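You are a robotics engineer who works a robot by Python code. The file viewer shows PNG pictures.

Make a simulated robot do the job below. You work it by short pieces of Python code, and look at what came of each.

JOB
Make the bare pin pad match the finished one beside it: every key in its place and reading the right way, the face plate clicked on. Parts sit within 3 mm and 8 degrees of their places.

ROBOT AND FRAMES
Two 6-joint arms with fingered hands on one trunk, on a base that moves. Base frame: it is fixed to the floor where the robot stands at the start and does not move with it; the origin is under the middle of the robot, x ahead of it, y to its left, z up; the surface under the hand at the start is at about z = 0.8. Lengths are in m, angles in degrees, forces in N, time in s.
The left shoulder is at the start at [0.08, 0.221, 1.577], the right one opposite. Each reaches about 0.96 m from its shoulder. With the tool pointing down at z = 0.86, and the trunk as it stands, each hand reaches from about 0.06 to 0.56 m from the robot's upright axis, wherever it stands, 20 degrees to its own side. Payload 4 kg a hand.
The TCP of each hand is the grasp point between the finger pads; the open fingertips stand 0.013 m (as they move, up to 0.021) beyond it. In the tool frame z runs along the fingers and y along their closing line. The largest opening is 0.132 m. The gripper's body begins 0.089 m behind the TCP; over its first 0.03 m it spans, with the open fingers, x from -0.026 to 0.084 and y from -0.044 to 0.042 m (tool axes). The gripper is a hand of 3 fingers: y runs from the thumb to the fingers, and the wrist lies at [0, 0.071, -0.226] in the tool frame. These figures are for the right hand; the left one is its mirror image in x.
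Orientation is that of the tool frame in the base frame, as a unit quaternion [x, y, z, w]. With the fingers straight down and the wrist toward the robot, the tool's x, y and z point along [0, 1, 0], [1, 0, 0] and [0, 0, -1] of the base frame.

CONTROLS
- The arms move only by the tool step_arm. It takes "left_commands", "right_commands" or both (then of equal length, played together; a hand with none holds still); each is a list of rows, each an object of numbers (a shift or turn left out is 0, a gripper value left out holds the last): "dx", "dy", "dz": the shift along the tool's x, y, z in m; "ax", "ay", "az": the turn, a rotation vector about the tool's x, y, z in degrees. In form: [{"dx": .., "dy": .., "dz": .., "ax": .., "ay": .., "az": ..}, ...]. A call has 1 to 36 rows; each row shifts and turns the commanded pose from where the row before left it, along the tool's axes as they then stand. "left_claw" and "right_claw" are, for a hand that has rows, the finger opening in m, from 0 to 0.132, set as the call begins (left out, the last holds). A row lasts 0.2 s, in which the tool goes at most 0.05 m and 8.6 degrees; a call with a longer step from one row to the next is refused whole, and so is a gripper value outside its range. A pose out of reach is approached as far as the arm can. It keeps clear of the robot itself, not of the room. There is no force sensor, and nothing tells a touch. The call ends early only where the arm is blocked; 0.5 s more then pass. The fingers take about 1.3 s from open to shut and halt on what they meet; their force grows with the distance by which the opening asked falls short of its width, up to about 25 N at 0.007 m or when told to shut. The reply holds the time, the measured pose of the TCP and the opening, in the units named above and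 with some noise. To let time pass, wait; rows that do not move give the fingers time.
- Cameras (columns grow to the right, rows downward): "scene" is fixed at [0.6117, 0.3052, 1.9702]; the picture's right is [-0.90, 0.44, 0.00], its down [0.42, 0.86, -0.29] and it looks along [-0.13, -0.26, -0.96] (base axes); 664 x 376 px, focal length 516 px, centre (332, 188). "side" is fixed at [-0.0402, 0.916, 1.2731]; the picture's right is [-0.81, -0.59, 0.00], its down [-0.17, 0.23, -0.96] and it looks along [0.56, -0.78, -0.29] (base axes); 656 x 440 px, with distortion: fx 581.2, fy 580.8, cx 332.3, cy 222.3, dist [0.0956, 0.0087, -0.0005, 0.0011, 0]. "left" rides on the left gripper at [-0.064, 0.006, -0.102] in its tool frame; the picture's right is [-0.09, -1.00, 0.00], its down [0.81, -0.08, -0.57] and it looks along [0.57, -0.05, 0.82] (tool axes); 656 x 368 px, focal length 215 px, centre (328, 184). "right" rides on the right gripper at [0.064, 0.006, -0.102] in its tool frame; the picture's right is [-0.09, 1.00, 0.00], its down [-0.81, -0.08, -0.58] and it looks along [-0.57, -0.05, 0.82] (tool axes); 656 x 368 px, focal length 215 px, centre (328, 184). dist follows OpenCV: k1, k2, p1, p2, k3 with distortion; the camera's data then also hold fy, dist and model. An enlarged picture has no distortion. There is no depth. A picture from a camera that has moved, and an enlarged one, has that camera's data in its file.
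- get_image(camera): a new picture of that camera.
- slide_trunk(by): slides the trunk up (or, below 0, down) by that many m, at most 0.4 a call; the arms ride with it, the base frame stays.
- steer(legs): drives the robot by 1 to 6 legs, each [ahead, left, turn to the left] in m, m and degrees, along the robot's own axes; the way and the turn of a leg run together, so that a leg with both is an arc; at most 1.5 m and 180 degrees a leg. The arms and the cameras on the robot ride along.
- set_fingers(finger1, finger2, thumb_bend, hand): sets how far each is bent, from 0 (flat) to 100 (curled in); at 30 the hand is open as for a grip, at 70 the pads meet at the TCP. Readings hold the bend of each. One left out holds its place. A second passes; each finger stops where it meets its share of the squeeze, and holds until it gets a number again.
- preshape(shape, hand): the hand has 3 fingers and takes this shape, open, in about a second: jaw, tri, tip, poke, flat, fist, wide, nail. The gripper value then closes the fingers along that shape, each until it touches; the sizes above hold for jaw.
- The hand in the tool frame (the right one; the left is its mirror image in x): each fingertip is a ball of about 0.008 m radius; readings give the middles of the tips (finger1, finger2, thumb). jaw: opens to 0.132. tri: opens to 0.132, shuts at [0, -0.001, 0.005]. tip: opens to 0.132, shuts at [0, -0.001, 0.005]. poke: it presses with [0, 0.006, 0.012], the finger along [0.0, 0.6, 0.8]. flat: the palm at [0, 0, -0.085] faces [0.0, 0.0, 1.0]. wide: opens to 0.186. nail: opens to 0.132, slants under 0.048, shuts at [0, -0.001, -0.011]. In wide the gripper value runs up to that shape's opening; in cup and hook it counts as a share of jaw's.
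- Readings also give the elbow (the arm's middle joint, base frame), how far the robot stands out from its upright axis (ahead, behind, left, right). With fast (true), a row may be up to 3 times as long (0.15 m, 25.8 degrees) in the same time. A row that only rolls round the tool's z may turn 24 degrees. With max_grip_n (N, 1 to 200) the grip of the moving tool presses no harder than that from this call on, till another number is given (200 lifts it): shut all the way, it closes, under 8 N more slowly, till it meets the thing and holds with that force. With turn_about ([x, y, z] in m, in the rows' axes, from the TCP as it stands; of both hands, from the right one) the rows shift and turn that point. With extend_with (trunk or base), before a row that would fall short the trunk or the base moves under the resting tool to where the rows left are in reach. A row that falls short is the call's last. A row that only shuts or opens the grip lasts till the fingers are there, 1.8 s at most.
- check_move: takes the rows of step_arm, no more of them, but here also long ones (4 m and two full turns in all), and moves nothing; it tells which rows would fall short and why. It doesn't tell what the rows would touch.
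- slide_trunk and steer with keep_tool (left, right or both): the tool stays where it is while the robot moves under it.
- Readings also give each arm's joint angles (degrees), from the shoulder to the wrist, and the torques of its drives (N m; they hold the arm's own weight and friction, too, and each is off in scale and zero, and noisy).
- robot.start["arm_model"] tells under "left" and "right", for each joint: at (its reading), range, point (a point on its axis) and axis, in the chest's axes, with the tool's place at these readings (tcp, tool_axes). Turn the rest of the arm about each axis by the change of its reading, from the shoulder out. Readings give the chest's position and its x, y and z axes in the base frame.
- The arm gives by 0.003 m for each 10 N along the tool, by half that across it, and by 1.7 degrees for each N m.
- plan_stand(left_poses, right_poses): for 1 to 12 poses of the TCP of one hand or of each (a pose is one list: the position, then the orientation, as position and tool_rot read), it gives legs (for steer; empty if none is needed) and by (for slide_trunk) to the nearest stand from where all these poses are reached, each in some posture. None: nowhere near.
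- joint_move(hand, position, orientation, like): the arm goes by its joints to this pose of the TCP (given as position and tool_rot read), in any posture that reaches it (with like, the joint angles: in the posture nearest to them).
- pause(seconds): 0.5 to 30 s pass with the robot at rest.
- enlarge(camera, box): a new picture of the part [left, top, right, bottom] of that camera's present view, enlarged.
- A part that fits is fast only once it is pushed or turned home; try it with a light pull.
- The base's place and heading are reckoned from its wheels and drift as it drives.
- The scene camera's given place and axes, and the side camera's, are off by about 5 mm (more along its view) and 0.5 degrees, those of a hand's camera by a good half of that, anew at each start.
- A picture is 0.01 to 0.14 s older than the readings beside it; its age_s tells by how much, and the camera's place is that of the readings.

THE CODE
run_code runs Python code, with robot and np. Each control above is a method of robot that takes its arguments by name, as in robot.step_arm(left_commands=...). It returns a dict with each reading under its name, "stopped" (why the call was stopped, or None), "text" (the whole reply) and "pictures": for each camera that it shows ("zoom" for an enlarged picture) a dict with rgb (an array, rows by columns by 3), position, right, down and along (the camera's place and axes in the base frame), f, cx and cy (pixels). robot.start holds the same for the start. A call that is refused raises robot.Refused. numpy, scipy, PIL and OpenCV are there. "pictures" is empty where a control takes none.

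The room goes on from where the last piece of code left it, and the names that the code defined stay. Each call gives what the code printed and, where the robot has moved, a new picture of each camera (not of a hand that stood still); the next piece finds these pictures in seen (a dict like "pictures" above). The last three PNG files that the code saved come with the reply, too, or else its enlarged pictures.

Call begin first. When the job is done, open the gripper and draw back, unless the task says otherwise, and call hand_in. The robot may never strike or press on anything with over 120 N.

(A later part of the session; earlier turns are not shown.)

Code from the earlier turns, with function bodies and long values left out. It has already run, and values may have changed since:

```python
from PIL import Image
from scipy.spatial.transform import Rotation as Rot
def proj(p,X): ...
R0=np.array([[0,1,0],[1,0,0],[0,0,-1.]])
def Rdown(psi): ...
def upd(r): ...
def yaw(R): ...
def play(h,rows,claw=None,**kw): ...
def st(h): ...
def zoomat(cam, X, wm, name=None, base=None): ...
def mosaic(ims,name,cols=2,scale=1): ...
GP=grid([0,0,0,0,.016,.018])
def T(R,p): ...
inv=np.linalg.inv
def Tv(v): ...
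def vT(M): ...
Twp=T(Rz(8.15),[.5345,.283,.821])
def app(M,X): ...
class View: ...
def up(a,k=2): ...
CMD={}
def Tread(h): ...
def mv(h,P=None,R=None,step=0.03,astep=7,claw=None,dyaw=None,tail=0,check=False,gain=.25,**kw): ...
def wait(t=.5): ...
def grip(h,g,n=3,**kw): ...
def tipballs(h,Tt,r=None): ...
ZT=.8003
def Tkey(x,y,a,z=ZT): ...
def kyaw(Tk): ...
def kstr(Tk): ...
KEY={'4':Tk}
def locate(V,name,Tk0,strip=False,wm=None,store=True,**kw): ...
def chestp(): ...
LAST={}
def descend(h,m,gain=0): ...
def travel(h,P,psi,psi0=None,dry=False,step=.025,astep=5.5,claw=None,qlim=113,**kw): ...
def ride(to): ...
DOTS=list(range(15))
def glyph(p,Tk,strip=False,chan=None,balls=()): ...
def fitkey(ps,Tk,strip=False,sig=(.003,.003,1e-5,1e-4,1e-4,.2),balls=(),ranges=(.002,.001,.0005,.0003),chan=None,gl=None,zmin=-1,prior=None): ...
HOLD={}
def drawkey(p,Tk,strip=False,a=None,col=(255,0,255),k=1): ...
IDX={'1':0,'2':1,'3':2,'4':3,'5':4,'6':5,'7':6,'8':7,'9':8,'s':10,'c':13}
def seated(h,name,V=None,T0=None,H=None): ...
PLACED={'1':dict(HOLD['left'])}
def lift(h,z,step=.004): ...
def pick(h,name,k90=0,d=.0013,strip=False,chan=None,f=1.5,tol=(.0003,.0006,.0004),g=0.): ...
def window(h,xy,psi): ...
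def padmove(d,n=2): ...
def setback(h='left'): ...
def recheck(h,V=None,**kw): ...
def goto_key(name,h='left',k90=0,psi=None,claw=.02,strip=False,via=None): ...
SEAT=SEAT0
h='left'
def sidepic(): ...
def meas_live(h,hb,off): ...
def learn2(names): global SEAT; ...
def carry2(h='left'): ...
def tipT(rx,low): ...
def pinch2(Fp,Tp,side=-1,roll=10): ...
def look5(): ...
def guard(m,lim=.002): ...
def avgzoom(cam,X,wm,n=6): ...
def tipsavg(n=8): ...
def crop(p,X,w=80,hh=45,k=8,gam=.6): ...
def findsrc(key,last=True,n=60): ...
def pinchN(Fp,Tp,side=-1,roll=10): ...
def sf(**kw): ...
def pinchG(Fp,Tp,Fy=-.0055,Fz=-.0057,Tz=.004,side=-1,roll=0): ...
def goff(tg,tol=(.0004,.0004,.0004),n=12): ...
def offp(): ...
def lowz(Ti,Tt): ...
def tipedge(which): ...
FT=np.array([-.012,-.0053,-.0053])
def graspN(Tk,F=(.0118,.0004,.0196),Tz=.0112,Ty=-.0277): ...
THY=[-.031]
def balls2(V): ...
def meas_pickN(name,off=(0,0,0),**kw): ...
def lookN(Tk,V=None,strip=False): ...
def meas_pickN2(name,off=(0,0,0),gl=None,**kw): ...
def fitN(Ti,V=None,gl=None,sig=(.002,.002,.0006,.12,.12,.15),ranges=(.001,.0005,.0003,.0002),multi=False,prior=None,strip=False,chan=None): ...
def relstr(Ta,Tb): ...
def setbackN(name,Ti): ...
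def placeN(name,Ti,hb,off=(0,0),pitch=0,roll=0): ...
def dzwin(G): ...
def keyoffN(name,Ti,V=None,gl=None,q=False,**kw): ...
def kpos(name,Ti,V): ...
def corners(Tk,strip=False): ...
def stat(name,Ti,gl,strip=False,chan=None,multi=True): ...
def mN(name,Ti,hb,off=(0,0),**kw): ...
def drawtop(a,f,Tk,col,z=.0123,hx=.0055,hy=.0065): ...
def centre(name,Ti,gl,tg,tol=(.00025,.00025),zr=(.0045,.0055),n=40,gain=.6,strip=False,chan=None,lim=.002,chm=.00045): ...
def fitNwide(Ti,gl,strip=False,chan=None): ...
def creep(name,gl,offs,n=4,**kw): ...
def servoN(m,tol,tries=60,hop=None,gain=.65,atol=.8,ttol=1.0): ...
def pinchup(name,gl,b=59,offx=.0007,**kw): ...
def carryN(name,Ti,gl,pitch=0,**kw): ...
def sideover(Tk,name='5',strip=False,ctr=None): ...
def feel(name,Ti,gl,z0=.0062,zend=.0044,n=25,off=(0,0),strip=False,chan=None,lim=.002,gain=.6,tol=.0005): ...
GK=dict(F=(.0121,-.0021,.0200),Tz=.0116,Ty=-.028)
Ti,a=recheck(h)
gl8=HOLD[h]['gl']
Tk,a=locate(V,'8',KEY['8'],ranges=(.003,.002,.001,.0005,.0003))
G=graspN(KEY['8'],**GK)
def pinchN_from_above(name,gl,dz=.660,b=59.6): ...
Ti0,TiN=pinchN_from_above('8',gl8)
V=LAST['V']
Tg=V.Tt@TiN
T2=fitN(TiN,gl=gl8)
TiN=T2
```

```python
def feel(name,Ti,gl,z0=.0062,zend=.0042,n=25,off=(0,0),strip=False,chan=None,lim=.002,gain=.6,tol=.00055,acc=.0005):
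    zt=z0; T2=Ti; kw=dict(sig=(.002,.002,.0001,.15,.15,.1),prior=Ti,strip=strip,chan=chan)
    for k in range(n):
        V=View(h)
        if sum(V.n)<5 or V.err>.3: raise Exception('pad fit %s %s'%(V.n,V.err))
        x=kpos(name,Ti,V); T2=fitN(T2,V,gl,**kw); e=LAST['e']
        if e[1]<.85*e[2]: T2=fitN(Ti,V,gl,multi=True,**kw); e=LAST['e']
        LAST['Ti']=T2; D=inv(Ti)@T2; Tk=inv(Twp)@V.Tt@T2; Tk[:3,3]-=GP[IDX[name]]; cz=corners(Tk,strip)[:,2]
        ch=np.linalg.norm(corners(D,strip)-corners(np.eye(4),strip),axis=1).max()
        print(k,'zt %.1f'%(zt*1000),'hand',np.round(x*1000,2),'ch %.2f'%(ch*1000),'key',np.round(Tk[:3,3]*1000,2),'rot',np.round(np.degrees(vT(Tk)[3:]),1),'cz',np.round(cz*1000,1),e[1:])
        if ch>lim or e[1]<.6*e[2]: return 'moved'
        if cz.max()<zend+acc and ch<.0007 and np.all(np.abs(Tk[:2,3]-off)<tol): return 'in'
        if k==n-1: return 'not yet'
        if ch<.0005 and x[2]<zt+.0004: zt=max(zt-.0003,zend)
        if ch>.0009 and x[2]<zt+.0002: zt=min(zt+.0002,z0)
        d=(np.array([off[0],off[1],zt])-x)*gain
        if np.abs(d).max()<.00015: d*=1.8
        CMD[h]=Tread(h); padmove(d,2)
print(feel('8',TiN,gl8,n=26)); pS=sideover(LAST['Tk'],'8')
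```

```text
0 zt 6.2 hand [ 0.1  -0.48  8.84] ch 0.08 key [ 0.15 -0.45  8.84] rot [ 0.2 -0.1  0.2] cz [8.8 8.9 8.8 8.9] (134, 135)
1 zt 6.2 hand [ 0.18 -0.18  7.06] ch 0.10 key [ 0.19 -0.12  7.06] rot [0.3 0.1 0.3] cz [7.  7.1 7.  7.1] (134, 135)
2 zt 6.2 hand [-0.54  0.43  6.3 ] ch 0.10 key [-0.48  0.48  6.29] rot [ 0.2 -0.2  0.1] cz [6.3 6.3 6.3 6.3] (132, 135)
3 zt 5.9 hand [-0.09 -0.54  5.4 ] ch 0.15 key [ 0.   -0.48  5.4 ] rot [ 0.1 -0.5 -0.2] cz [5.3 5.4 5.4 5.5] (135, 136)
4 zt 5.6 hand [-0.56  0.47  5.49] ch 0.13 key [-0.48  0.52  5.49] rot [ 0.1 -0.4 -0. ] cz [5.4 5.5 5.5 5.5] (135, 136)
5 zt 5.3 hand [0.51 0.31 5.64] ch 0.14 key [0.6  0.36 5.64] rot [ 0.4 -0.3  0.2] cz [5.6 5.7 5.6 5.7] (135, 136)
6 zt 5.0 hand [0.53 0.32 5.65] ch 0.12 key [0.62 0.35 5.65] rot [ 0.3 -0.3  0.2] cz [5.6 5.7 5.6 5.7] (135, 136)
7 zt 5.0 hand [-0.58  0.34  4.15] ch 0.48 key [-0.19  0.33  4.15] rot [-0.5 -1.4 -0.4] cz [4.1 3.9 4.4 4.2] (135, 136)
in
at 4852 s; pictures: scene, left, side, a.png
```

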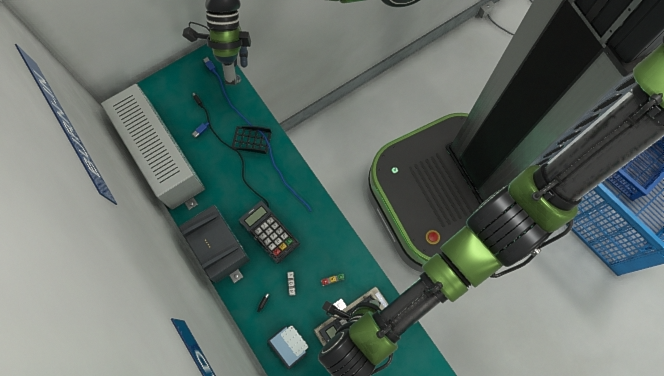

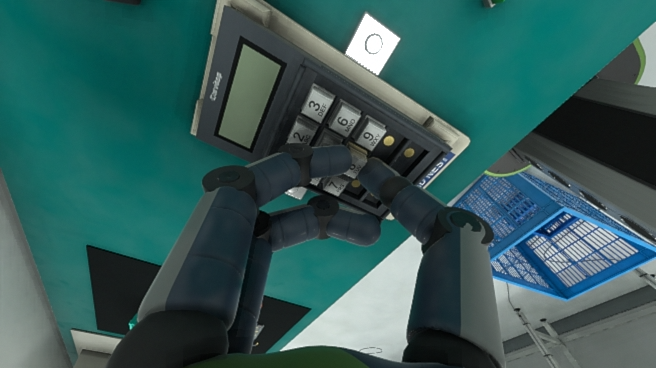

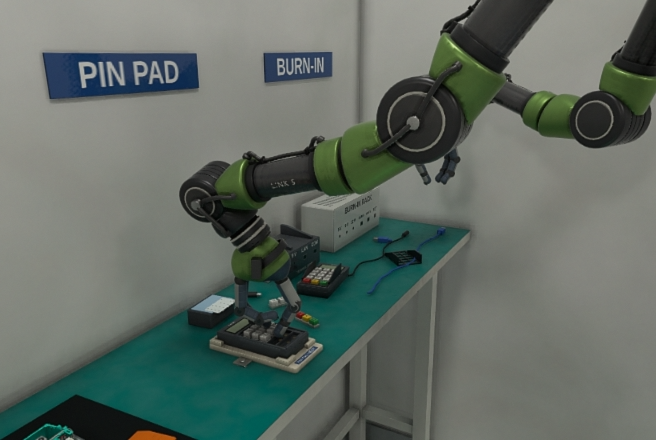

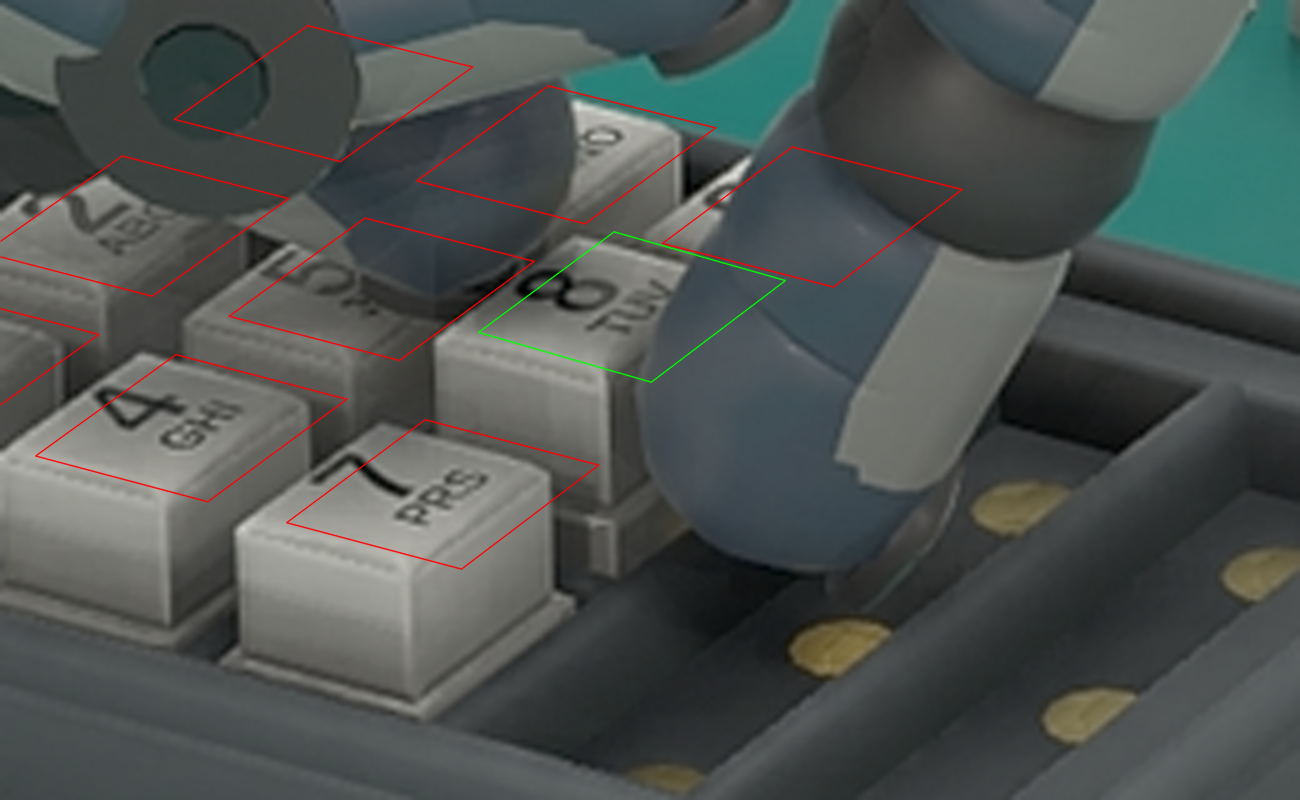

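```python
sf(thumb_bend=56); wait(); ps,_=zoomat('side',app(Twp,[.0,0,.012]),.05); ims=[up(ps['rgb'][128:312,164:492],2)]
CMD[h]=Tread(h); padmove([0,0,.006],3); ride(chestp()[2]+.016); wait(); play(h,[{}],None,max_grip_n=200); upd(robot.preshape(shape='tip',hand='left')); grip(h,.075,6); wait()
HOLD[h]=dict(name='8',Ti=TiN,Ti0=Ti0,gl=gl8,strip=False,chan=None); PLACED['8']=dict(HOLD[h])
if 7 in DOTS: DOTS.remove(7)
V=View(h); print(V.n,V.err); Tk,a=seated(h,'8',V,T(np.eye(3),GP[7]+[0,0,SEAT]))
ps,_=zoomat('side',app(Twp,[.008,0,.012]),.05); mosaic(ims+[a,V.z(Twp[:3,3],.13)['rgb'],up(ps['rgb'][128:312,164:492],2)],'m.png'); st(h)
```

```text
(4, 15) 0.157
8 rel. to seat: top [ 0.03 -0.32  1.  ] yaw -1.3 tilt [-3.2 -2.5] (0.022, 219, 225)
left [0.5429 0.2945 0.8617] yaw 31.95 z [ 0.0152 -0.0015 -0.9999] gap 0.0743 q [12.1, 26.6, 0.0, 51.1, 14.1, -114.2, 21.2] chest [0.0047, -0.0009, 1.5193] t 4861.2
at 4861 s; pictures: scene, right, left, side, m.png
```

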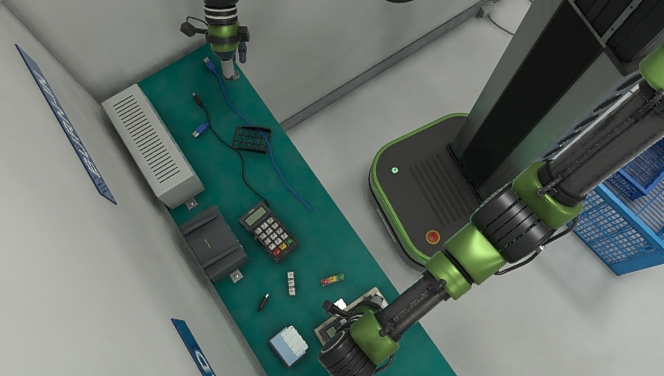

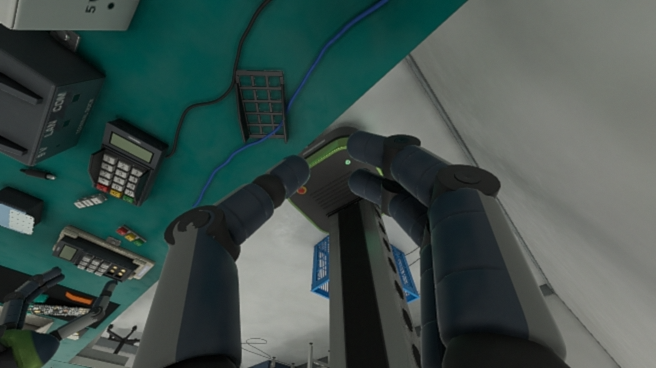

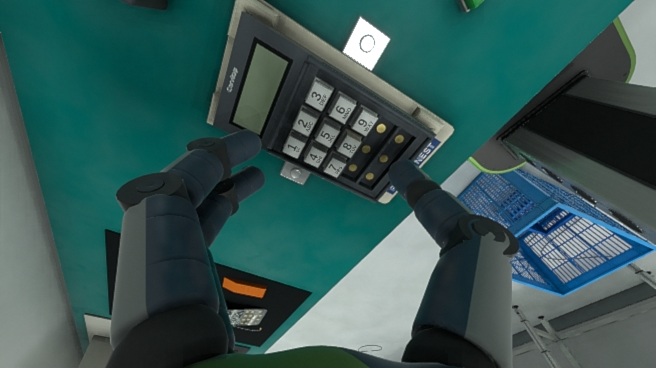

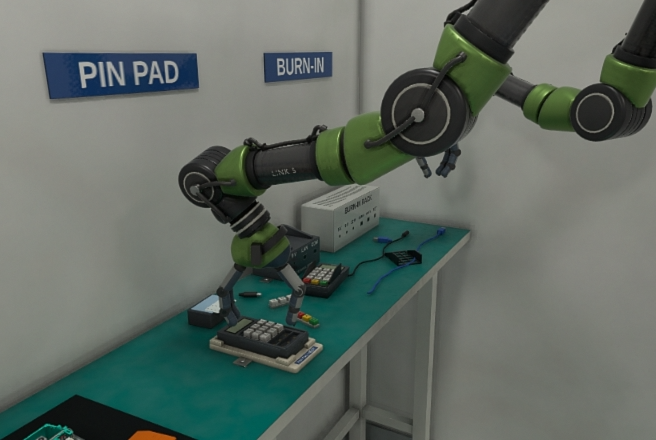

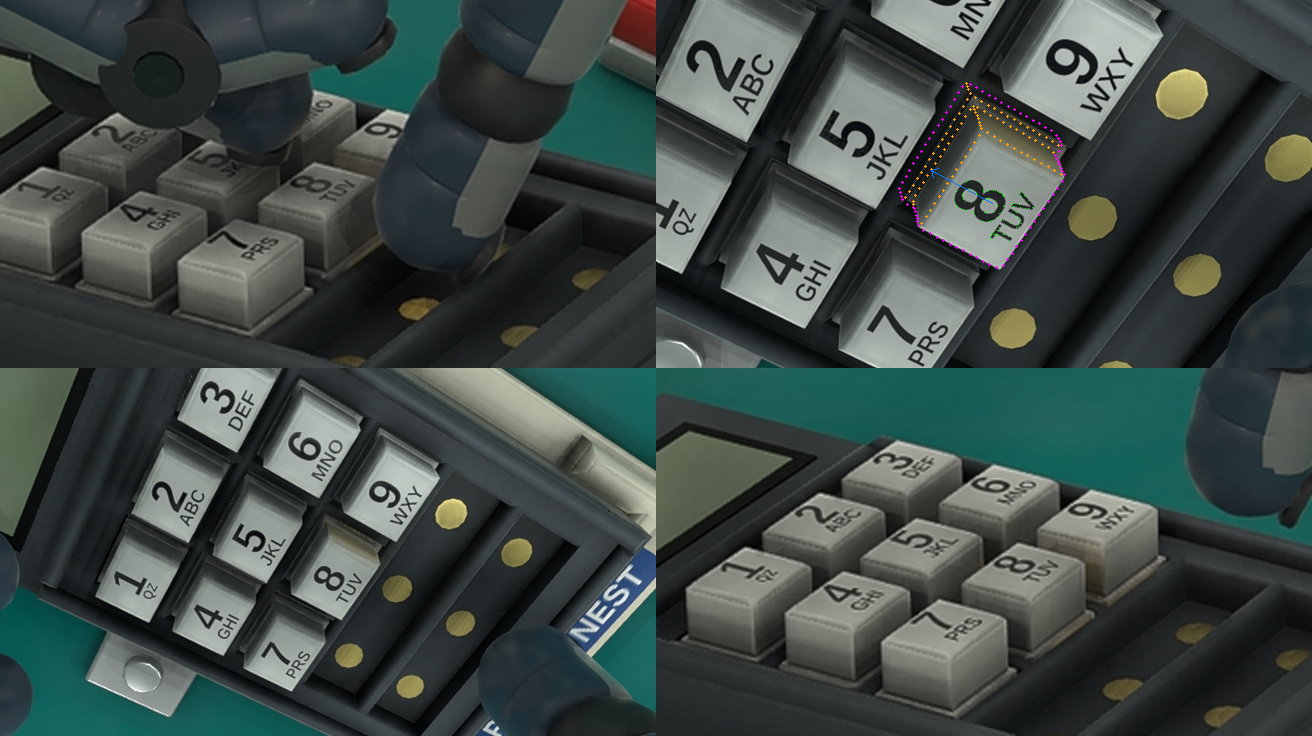

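```python
a=learn2('8'); ride(1.575); CMD[h]=Tread(h); mv(h,[.545,.29,.892],Rdown(32),step=.008,gain=0); travel(h,[.57,.24,.89],90); wait()
a=goto_key('s',strip=True,claw=.024); mosaic([a],'m.png'); st(h)
```

```text
(5, 16) 0.154
window (0.5, 0.74) 0.705
s [634.53 140.2  800.3 ] yaw 160.4 tilt [ 0. -0.] (0.012, 250, 265)
left [0.6386 0.1406 0.8337] yaw 160.62 z [ 0.0056 -0.001  -1.    ] gap 0.0241 q [-6.6, 22.8, 0.0, 47.9, 15.5, -31.9, 156.9] chest [0.0035, -0.0007, 1.5392] t 4876.8
at 4877 s; pictures: scene, right, left, side, m.png
```

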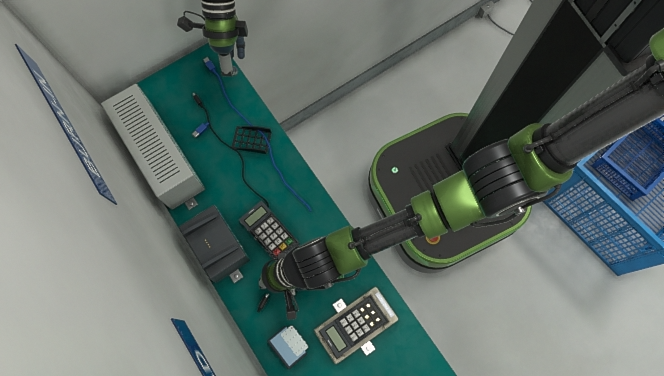

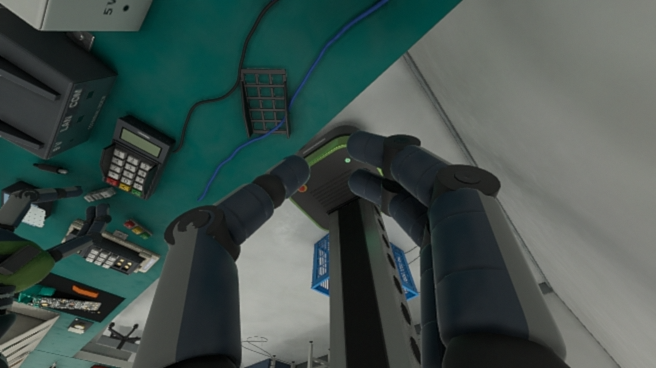

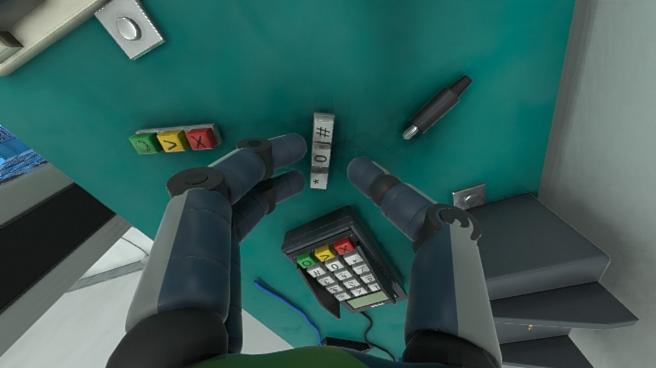

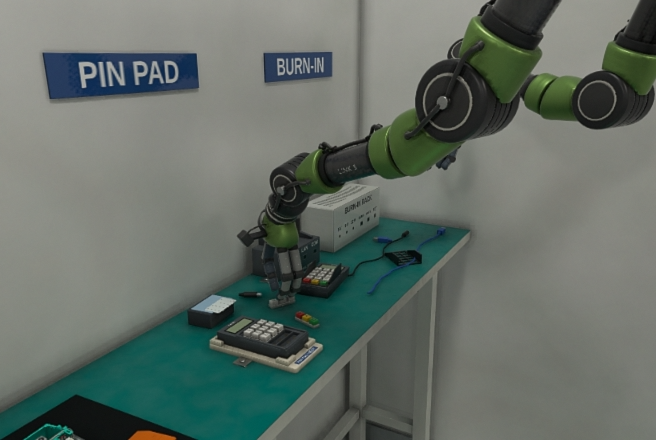

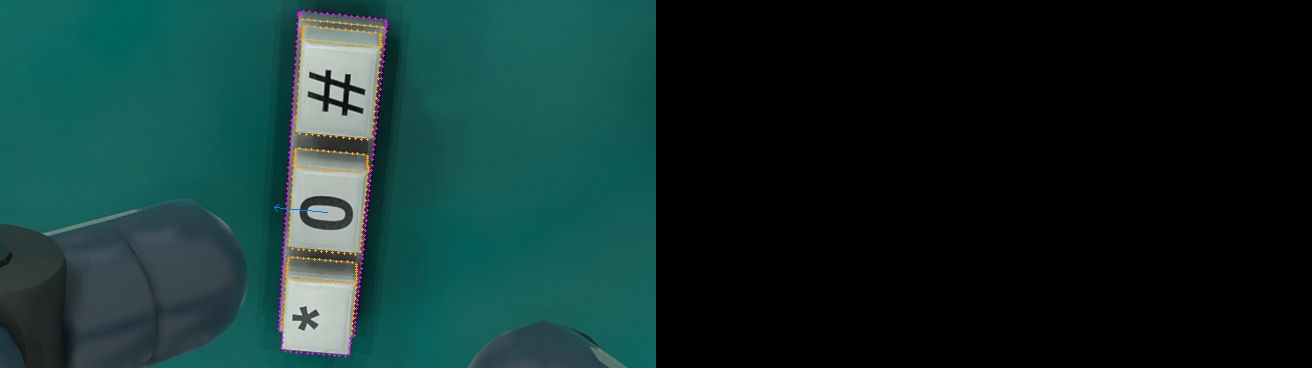

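```python
a=pick(h,'s',d=.0015,f=2.5,strip=True); ims=[a]; gls=HOLD[h]['gl']; print(window(h,(.515,.39),8))
ride(1.562); lift(h,.876,.008); travel(h,[.59,.22,.876],120,step=.015,astep=4); travel(h,[.515,.39,.878],8,step=.015,astep=4); wait()
Ti,a=recheck(h); HOLD[h]['Ti']=Ti; ims.append(a); mosaic(ims,'m.png'); st(h)
```

```text
pre [0.25 0.24 3.29] held [ 0.17 -0.89  3.04] yaw -2.2 tilt [0.  1.5] (0.018, 436, 471) gap 0.0081 y [ 10.7  12.  -14.1] z [6.2 4.8 3.6]
(0.67, 0.7)
in hand: top [ 0.05 -0.82  2.95] yaw -2.3 tilt 1.7 [0.2 1.7] (0.02, 410, 468) gap 0.0081
left [0.5146 0.3913 0.8762] yaw 8.11 z [ 0.0015 -0.0013 -1.    ] gap 0.0081 q [19.8, 31.1, 0.0, 38.5, -7.8, -108.6, -11.6] chest [0.004, 0.0, 1.5603] t 4895.8
at 4896 s; pictures: scene, right, left, side, m.png
```

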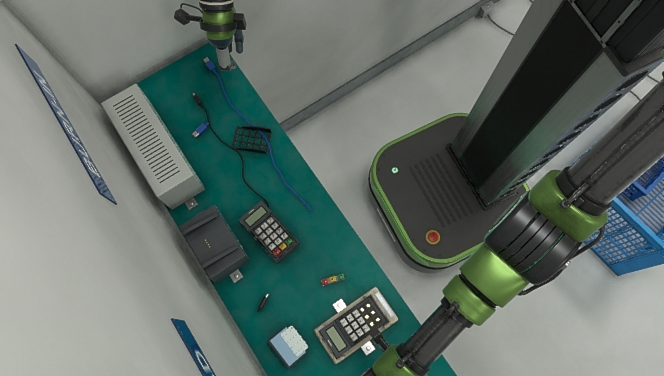

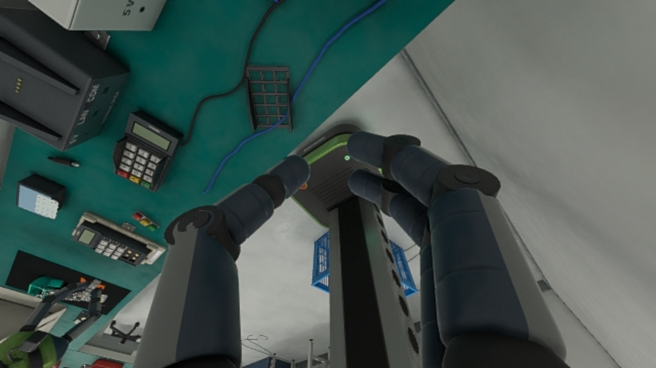

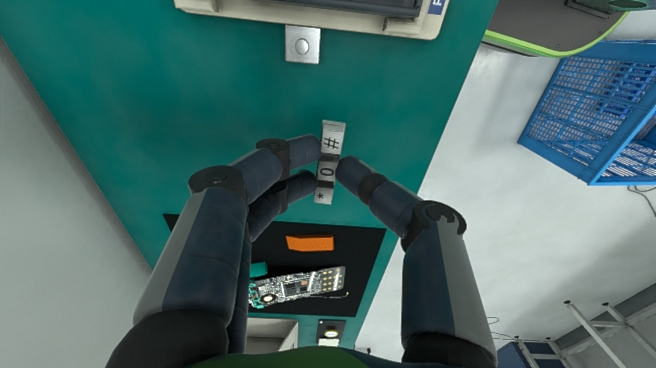

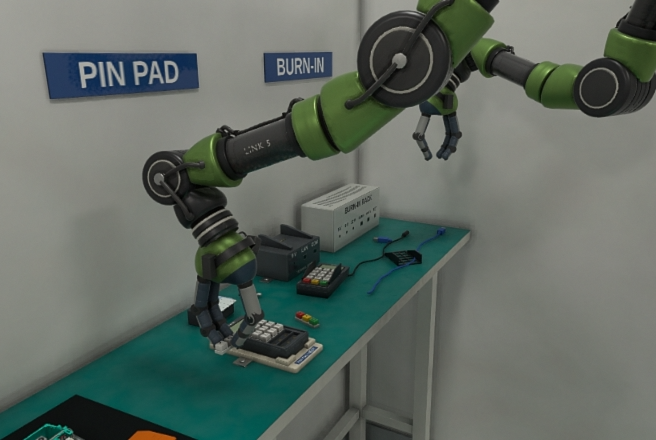

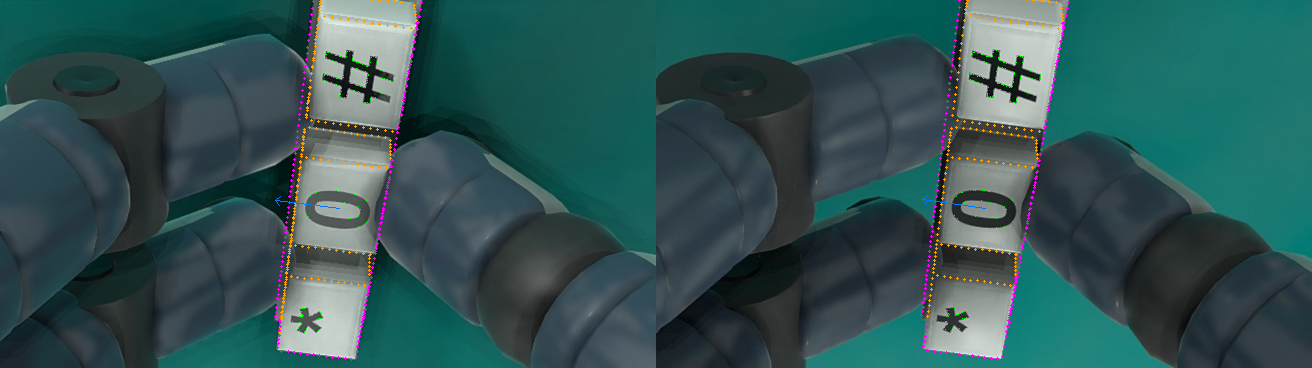

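```python
ride(chestp()[2]+ZT+Ti[2,3]+.004-CMD[h][2,3]); wait(); CMD[h]=Tread(h); setback(h)
ride(chestp()[2]+.025); wait(); CMD[h]=Tread(h); V=View(h,False); Tk,a=locate(V,'s',KEY['s'],True,wm=.11,ranges=(.003,.002,.001,.0005,.0003)); gls=glyph(V.z(app(Tk,[0,0,.007]),.11),Tk,True,None,tipballs(h,V.Tt))
BOTH=[True]
def balls2(V):
    B=[]
    for s in (0,.005,.01,.015,.02):
        B+= [FT+s*np.array([0,.96,-.28]), np.array([0,THY[0],.004])+s*np.array([0,-.5,-.86])]
        if BOTH[0]: B.append(FT*[-1,1,1]+s*np.array([0,.96,-.28]))
    return app(V.Tt,np.array(B))
def fitN(Ti,V=None,gl=None,sig=(.002,.002,.0006,.12,.12,.15),ranges=(.001,.0005,.0003,.0002),multi=False,prior=None,strip=False,chan=None):
    V=V or View(h,False); p=V.z(app(V.Tt@Ti,[0,-.004 if strip else 0,.007]),.105 if strip else .05); B=balls2(V); best=None; ctr=T(np.eye(3),[0,0,.011])
    for rx,ry in ([(0,0),(0,-5),(0,5),(3,0),(-3,0),(3,-5),(-3,-5)] if multi else [(0,0)]):
        Tk,e=fitkey(p,V.Tt@Ti@ctr@Tv(np.r_[0,0,0,np.radians(rx),np.radians(ry),0])@inv(ctr),strip,sig=sig,balls=B,gl=gl,chan=chan,ranges=ranges,prior=V.Tt@(Ti if prior is None else prior)); sc=e[1]/e[2]-2*e[0]
        if best is None or sc>best[0]: best=(sc,Tk,e)
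    LAST.update(V=V,p=p,Tk=best[1],e=best[2]); return inv(V.Tt)@best[1]
def graspS(Tk,Fx=.0118,Fz=.0200,pitch=-2):
    Tk=Tkey(*Tk[:2,3],kyaw(Tk))@T(np.eye(3),[0,0,Tk[2,3]-ZT]); R_=Tk[:3,:3]@Rot.from_rotvec([0,-np.radians(pitch),0]).as_matrix()@R0
    return T(R_,app(Tk,[Fx,0,Fz])-R_@(FT*[0,1,1]))
def meas_pickS(name,off=(0,0,0),gl=None,chan=None,**kw):
    def m():
        V=View(h,False); p=V.z(app(KEY[name],[0,-.004,.007]),.105); T0=KEY[name].copy(); T0[2,3]=ZT
        Tk,e=fitkey(p,T0,True,sig=(.003,.003,.0005,1e-4,1e-4,.2),balls=balls2(V),gl=gl,chan=chan)
        if e[1]<.9*e[2]:
            best=(e[1]/e[2],Tk,e)
            for t in (-3,-6,-10,3,6):
                pv=T(np.eye(3),[.00635*np.sign(t),0,0]); T2,e2=fitkey(p,T0@pv@Tv(np.r_[0,0,0,0,np.radians(t),0])@inv(pv),True,sig=(.003,.003,.0005,1e-3,.1,.2),balls=balls2(V),gl=gl,chan=chan,ranges=(.001,.0005,.0003))
                if e2[1]/e2[2]>best[0]+.02: best=(e2[1]/e2[2],T2,e2)
            _,Tk,e=best; s=np.sign(-Tk[2,0]) if abs(Tk[2,0])>1e-3 else 1
            b=app(Tk,[s*.00635,0,0]); Tl=Tkey(0,0,kyaw(Tk)); Tl[:3,3]=b-Tl[:3,0]*s*.00635; print('   tilted %.1f'%np.degrees(Tk[2,0]),e); Tk=Tl
        LAST.update(V=V,p=p,Tk=Tk,e=e)
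        if e[0]>.12 or e[1]<.6*e[2]: Image.fromarray(drawkey(p,Tk,True)).save('bad.png'); raise Exception('bad fit %s'%(e,))
        KEY[name]=Tk; G=graspS(Tk,**kw); G[:3,3]+=Tk[:3,:3]@np.array(off); return V.Tt,G
    return m
def lookS(Tk,V=None):
    V=V or View(h,False); p=V.z(app(Tk,[0,-.004,.007]),.105); ps,_=zoomat('side',app(Tk,[0,0,.012]),.05)
    return [drawkey(p,Tk,True),up(ps['rgb'][128:312,164:492],2)]
G=graspS(KEY['s']); print(G[:3,3],G[:3,2],dzwin(G),np.round(app(inv(KEY['s'])@G,np.array([FT,[0,-.0296,.004]]))*1000,1)); mosaic([a],'m.png'); st(h)
```

```text
s [513.82 391.35 800.3 ] yaw 4.8 tilt [-0.  0.] (0.045, 270, 277)
s [513.66 392.64 800.3 ] yaw 4.9 tilt [-0.  0.] (0.057, 313, 346)
[0.5305 0.3941 0.8148] [-0.0348 -0.003  -0.9994] (np.float64(0.65), np.float64(0.67)) [[ 11.8 -12.   20. ]
 [-12.8  -0.   11.6]]
left [0.5154 0.3906 0.8427] yaw 7.70 z [-0.0011 -0.0043 -1.    ] gap 0.02 q [19.7, 31.7, 0.0, 36.8, -8.0, -107.6, -11.7] chest [0.0042, 0.0009, 1.5288] t 4902.6
at 4903 s; pictures: scene, right, left, side, m.png
```

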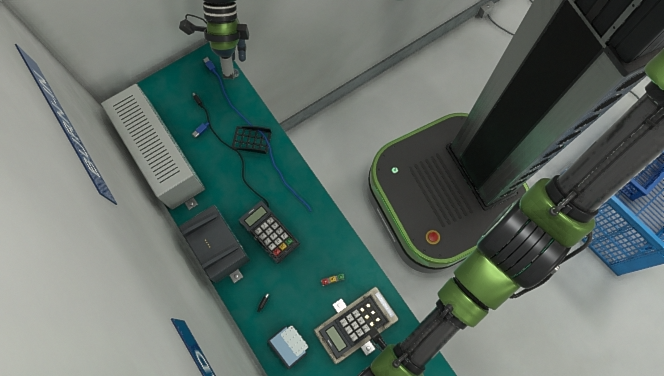

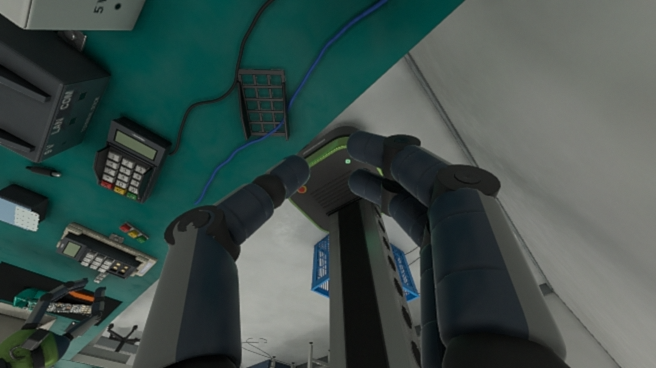

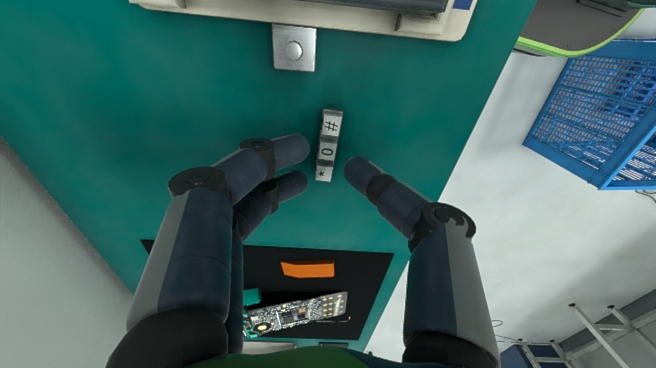

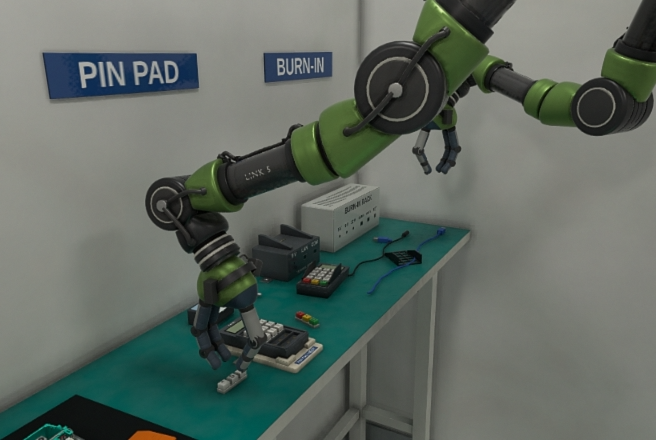

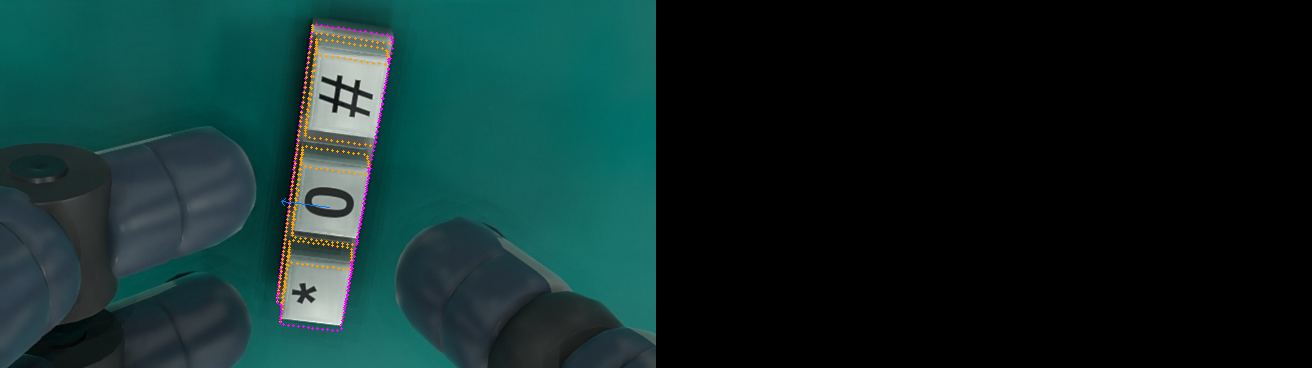

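```python
gls=HOLD[h]['gl']; V=View(h,False); p=V.z(app(KEY['s'],[0,-.002,.007]),.11); best=None
for dy in np.arange(-.002,.0021,.0005):
    T2,e=fitkey(p,KEY['s']@T(np.eye(3),[0,dy,0]),True,sig=(.003,.003,.0008,1e-4,1e-4,.2),balls=tipballs(h,V.Tt),gl=gls,ranges=(.0006,.0004,.0003)); print(round(dy*1000,1),kstr(T2),e)
    if best is None or e[1]/e[2]>best[0]: best=(e[1]/e[2],T2)
KEY['s']=best[1]; a=drawkey(p,best[1],True,k=2)
for u,v in proj(p,app(best[1],gls[0]))*2: a[int(v),int(u)]=(0,255,0)
Image.fromarray(a[:,400:950]).save('a.png')
```

```text
-2.0 [513.95 390.82 801.51] yaw 4.9 tilt [-0.  0.] (0.033, 443, 586)
-1.5 [513.89 391.28 801.21] yaw 4.9 tilt [-0.  0.] (0.042, 562, 586)
-1.0 [513.89 391.28 801.21] yaw 4.9 tilt [-0.  0.] (0.042, 562, 586)
-0.5 [513.88 391.28 801.21] yaw 4.9 tilt [-0.  0.] (0.042, 562, 586)
0.0 [513.84 392.23 801.72] yaw 4.9 tilt [-0. -0.] (0.03, 379, 586)
0.5 [513.84 392.23 801.72] yaw 4.9 tilt [-0. -0.] (0.03, 379, 586)
1.0 [513.82 392.4  801.72] yaw 4.9 tilt [-0.  0.] (0.029, 350, 586)
1.5 [513.7  393.81 801.68] yaw 4.9 tilt [-0.  0.] (0.03, 372, 586)
2.0 [513.7  393.81 801.68] yaw 4.9 tilt [-0.  0.] (0.03, 372, 586)
at 4903 s; pictures: a.png
```

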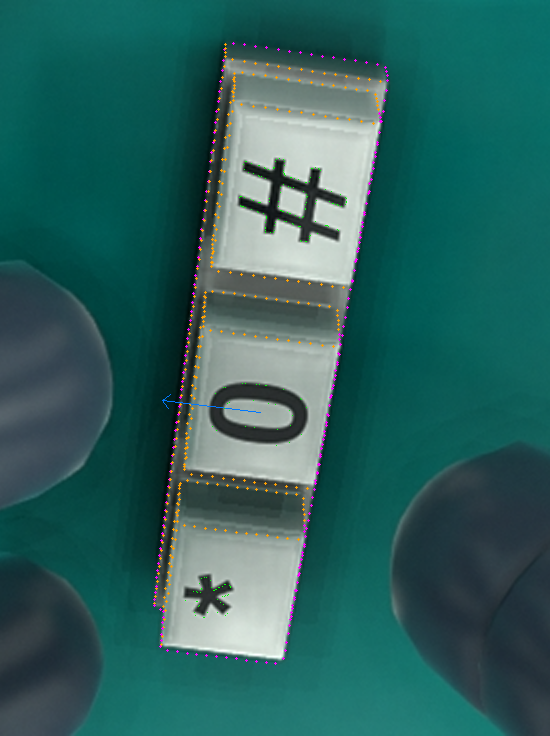

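```python
def meas_pickS(name,off=(0,0,0),gl=None,chan=None,**kw):
    def m():
        V=View(h,False); p=V.z(app(KEY[name],[0,-.004,.007]),.105); T0=KEY[name].copy(); B=balls2(V); best=None
        for dy,rg in ((0,(.0012,.0006,.0004,.0003)),(-.001,(.0012,.0006,.0004,.0003)),(.001,(.0012,.0006,.0004,.0003)),(0,(.003,.0015,.0006,.0003)),(-.002,(.0012,.0006,.0003)),(.002,(.0012,.0006,.0003))):
            Tk,e=fitkey(p,T0@T(np.eye(3),[0,dy,0]),True,sig=(.003,.003,.0008,1e-4,1e-4,.2),balls=B,gl=gl,chan=chan,ranges=rg)
            if best is None or e[1]/e[2]>best[0]: best=(e[1]/e[2],Tk,e)
            if best[0]>.9: break
        _,Tk,e=best
        if e[1]<.88*e[2]:
            T0=Tk
            for t in (-3,-6,-10,3,6):
                pv=T(np.eye(3),[.00635*np.sign(t),0,0]); T2,e2=fitkey(p,T0@pv@Tv(np.r_[0,0,0,0,np.radians(t),0])@inv(pv),True,sig=(.003,.003,.0005,1e-3,.1,.2),balls=B,gl=gl,chan=chan,ranges=(.001,.0005,.0003))
                if e2[1]/e2[2]>best[0]+.02: best=(e2[1]/e2[2],T2,e2)
            _,Tk,e=best; s=np.sign(-Tk[2,0]) if abs(Tk[2,0])>1e-3 else 1
            b=app(Tk,[s*.00635,0,0]); Tl=Tkey(0,0,kyaw(Tk)); Tl[:3,3]=b-Tl[:3,0]*s*.00635; print('   tilted %.1f'%np.degrees(Tk[2,0]),e); Tk=Tl
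        LAST.update(V=V,p=p,Tk=Tk,e=e)
        if e[0]>.12 or e[1]<.6*e[2]: Image.fromarray(drawkey(p,Tk,True)).save('bad.png'); raise Exception('bad fit %s'%(e,))
        KEY[name]=Tk; G=graspS(Tk,**kw); G[:3,3]+=Tk[:3,:3]@np.array(off); return V.Tt,G
    return m
def overS(name,gl,chan=None,dz=.660,tb=54,**kw):
    G=graspS(KEY[name],**kw); play(h,[{}],None,max_grip_n=8); sf(thumb_bend=52); sf(finger1=77,finger2=77); sf(finger1=78,finger2=78,thumb_bend=tb); THY[0]=-.0296-(58-tb)*.0015
    P=G[:3,3]+KEY[name][:3,:3]@[.002,0,0]; P[2]=chestp()[2]-dz; CMD[h]=Tread(h); mv(h,P,G[:3,:3],step=.006,astep=4,gain=0,check=True); wait()
    ride(chestp()[2]-(P[2]-G[2,3])+.009); wait(); CMD[h]=Tread(h)
    descend(h,meas_pickS(name,(.002,0,.008),gl,chan,**kw)); ride(chestp()[2]-.004); wait()
    print(servoN(meas_pickS(name,(.002,0,.0038),gl,chan,**kw),(.0005,.0005,.0006),atol=.5)); CMD[h]=Tread(h); descend(h,meas_pickS(name,(.002,0,0),gl,chan,**kw))
    print(servoN(meas_pickS(name,(.0015,0,0),gl,chan,**kw),(.0004,.0005,.0003),atol=.5),np.round(app(inv(LAST['Tk'])@LAST['V'].Tt,FT)*1000,2),kstr(KEY[name]),LAST['e']); st(h)
    p=avgzoom('side',app(KEY[name],[0,0,.01]),.05,4); a,f=crop(p,app(KEY[name],[0,.004,.011]),210,125,6,.7); Image.fromarray(a).save('a.png'); mosaic(lookS(KEY[name]),'m.png')
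overS('s',gls)
```

```text
True
True [ 13.4  -11.54  19.85] [513.45 391.19 800.33] yaw 4.9 tilt [-0.  0.] (0.037, 409, 412)
left [0.5321 0.3928 0.8148] yaw 5.03 z [-0.0366 -0.0044 -0.9993] gap 0.0192 q [18.7, 36.7, 0.0, 31.4, -9.6, -108.9, -13.4] chest [0.0037, -0.0008, 1.4802] t 4922.3
at 4922 s; pictures: scene, right, left, side, a.png, m.png
```

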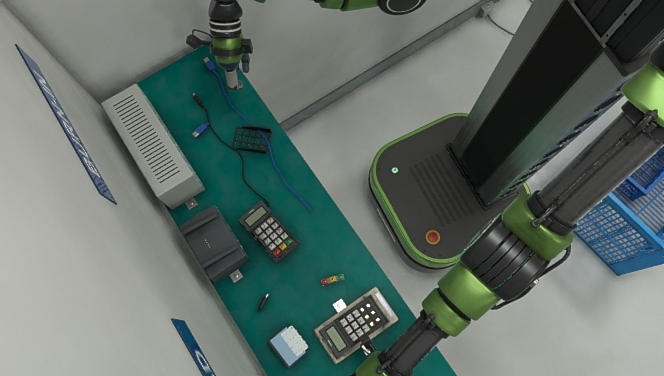

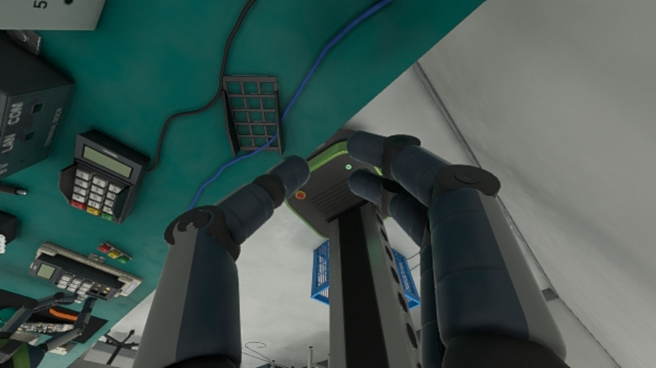

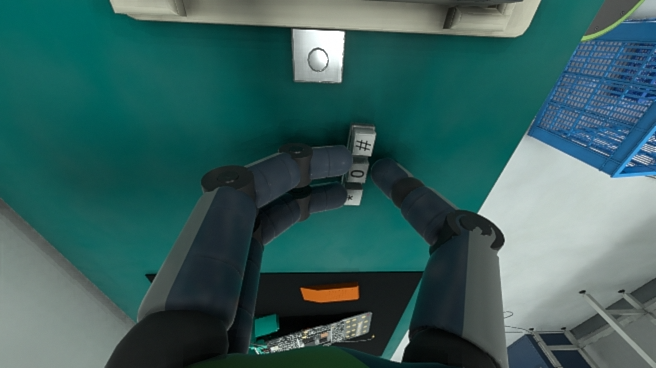

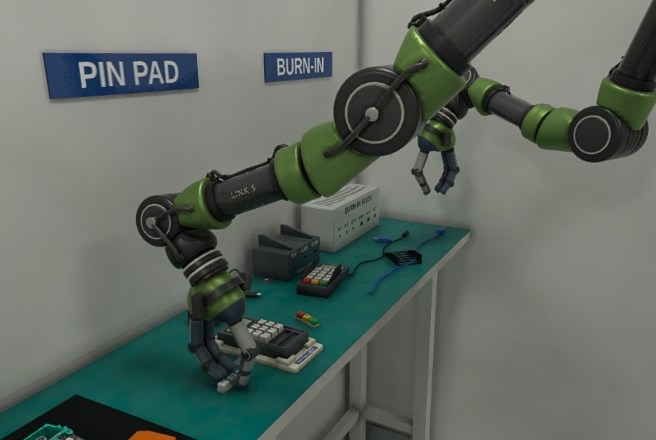

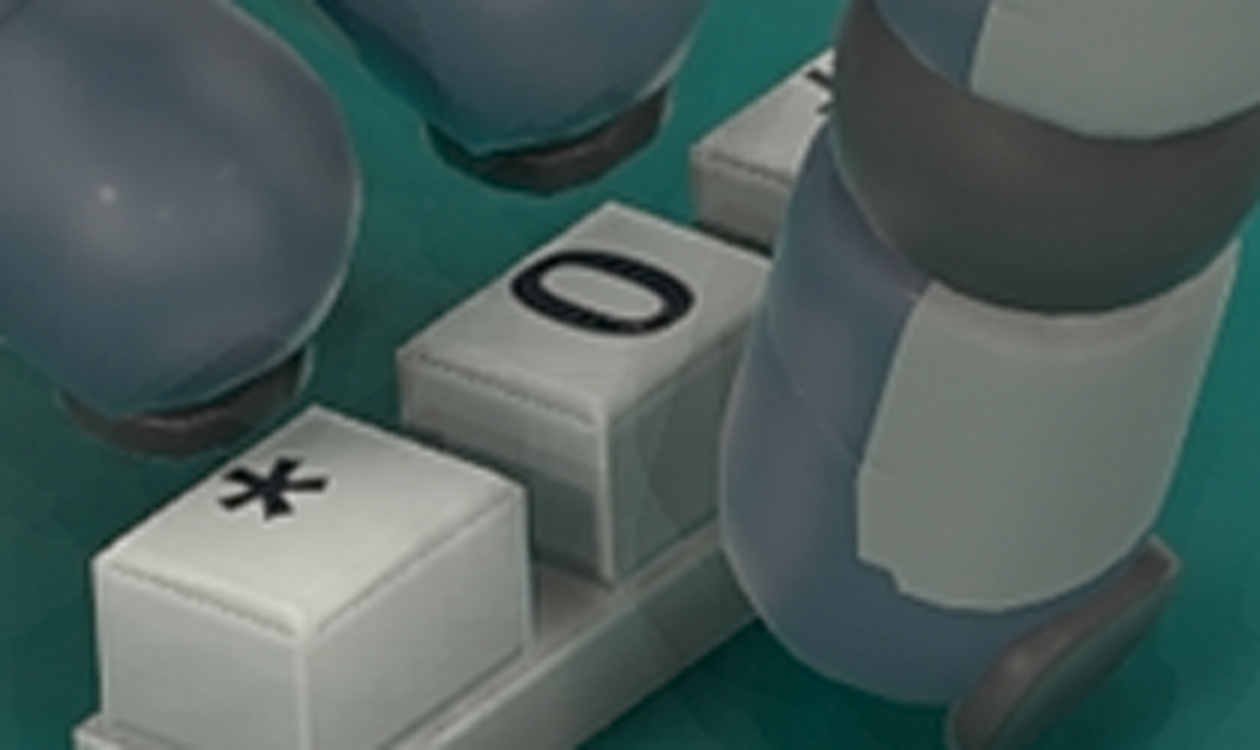

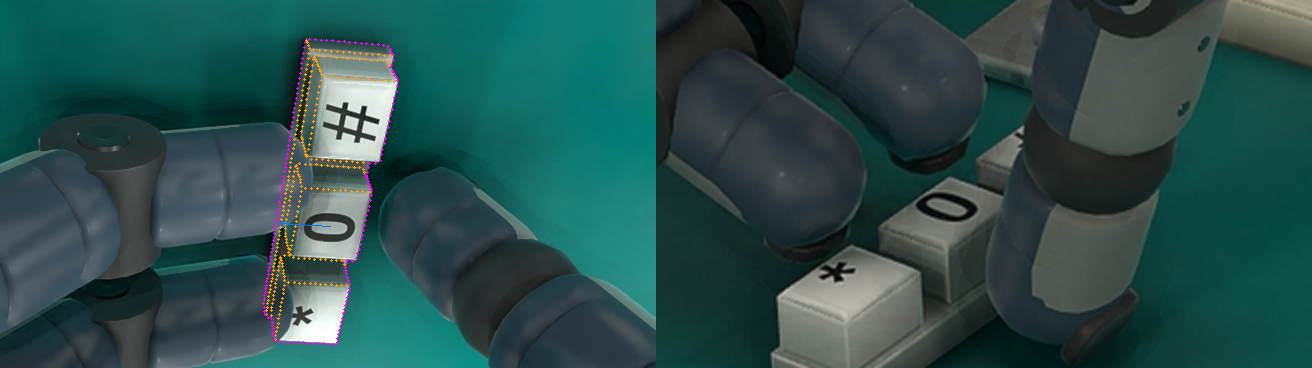

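```python
def pinchS(name,gl,chan=None,b=58,offx=.0006,**kw):
    m=meas_pickS(name,(offx,0,0),gl,chan,**kw)
    for k in range(5):
        ok=servoN(m,(.00035,.0005,.0003),atol=.5); play(h,[{}]*3); wait()
        if servoN(m,(.00045,.0006,.0004),tries=1): break
    else: raise Exception('no align')
    Ta,Tg_=m(); print('before',np.round(app(inv(LAST['Tk'])@Ta,FT)*1000,2),LAST['e']); V=LAST['V']; Ti0=inv(V.Tt)@LAST['Tk']
    sf(thumb_bend=b); wait(); THY[0]=-.0296-(58-b)*.0017
    CMD[h]=Tread(h); mv(h,CMD[h][:3,3]+[0,0,.004],step=.001,gain=0); wait()
    Ti=fitN(Ti0,gl=gl,multi=True,strip=True,chan=chan,ranges=(.002,.001,.0005,.0003,.0002))
    if LAST['e'][1]<.88*LAST['e'][2]: Ti=fitNwide(Ti0,gl,True,chan)
    print('held',relstr(Ti,Ti0),LAST['e'],'fingers in key frame',np.round(app(inv(Ti),np.array([FT,FT*[-1,1,1]]))*1000,1).tolist())
    Tg=LAST['V'].Tt@Ti; print(kstr(Tg)); mosaic(lookS(Tg,LAST['V']),'m.png'); p=avgzoom('side',app(Tg,[0,0,.01]),.05,4); a,f=crop(p,app(Tg,[0,.004,.011]),210,125,6,.7); Image.fromarray(a).save('a.png'); return Ti0,Ti
Ti0,TiN=pinchS('s',gls,Fz=.0192,pitch=-3.3); st(h)
```

```text
before [ 12.73 -11.54  18.89] (0.037, 398, 402)
held top [ 1.39 -0.63 -1.7 ] bot [-0.04 -0.62 -1.61] rot [ 0.1  6.7 -0.2] (0.031, 326, 350) fingers in key frame [[10.3, -10.9, 21.9], [10.2, 13.1, 21.8]]
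[515.06 391.79 802.67] yaw 4.8 tilt [6.7 0.5]
left [0.5332 0.3939 0.8172] yaw 5.03 z [-0.0493 -0.0064 -0.9988] gap 0.0152 q [18.7, 37.8, 0.0, 29.6, -9.6, -109.1, -13.4] chest [0.0037, -0.0008, 1.4802] t 4933.4
at 4933 s; pictures: scene, left, side, m.png, a.png
```

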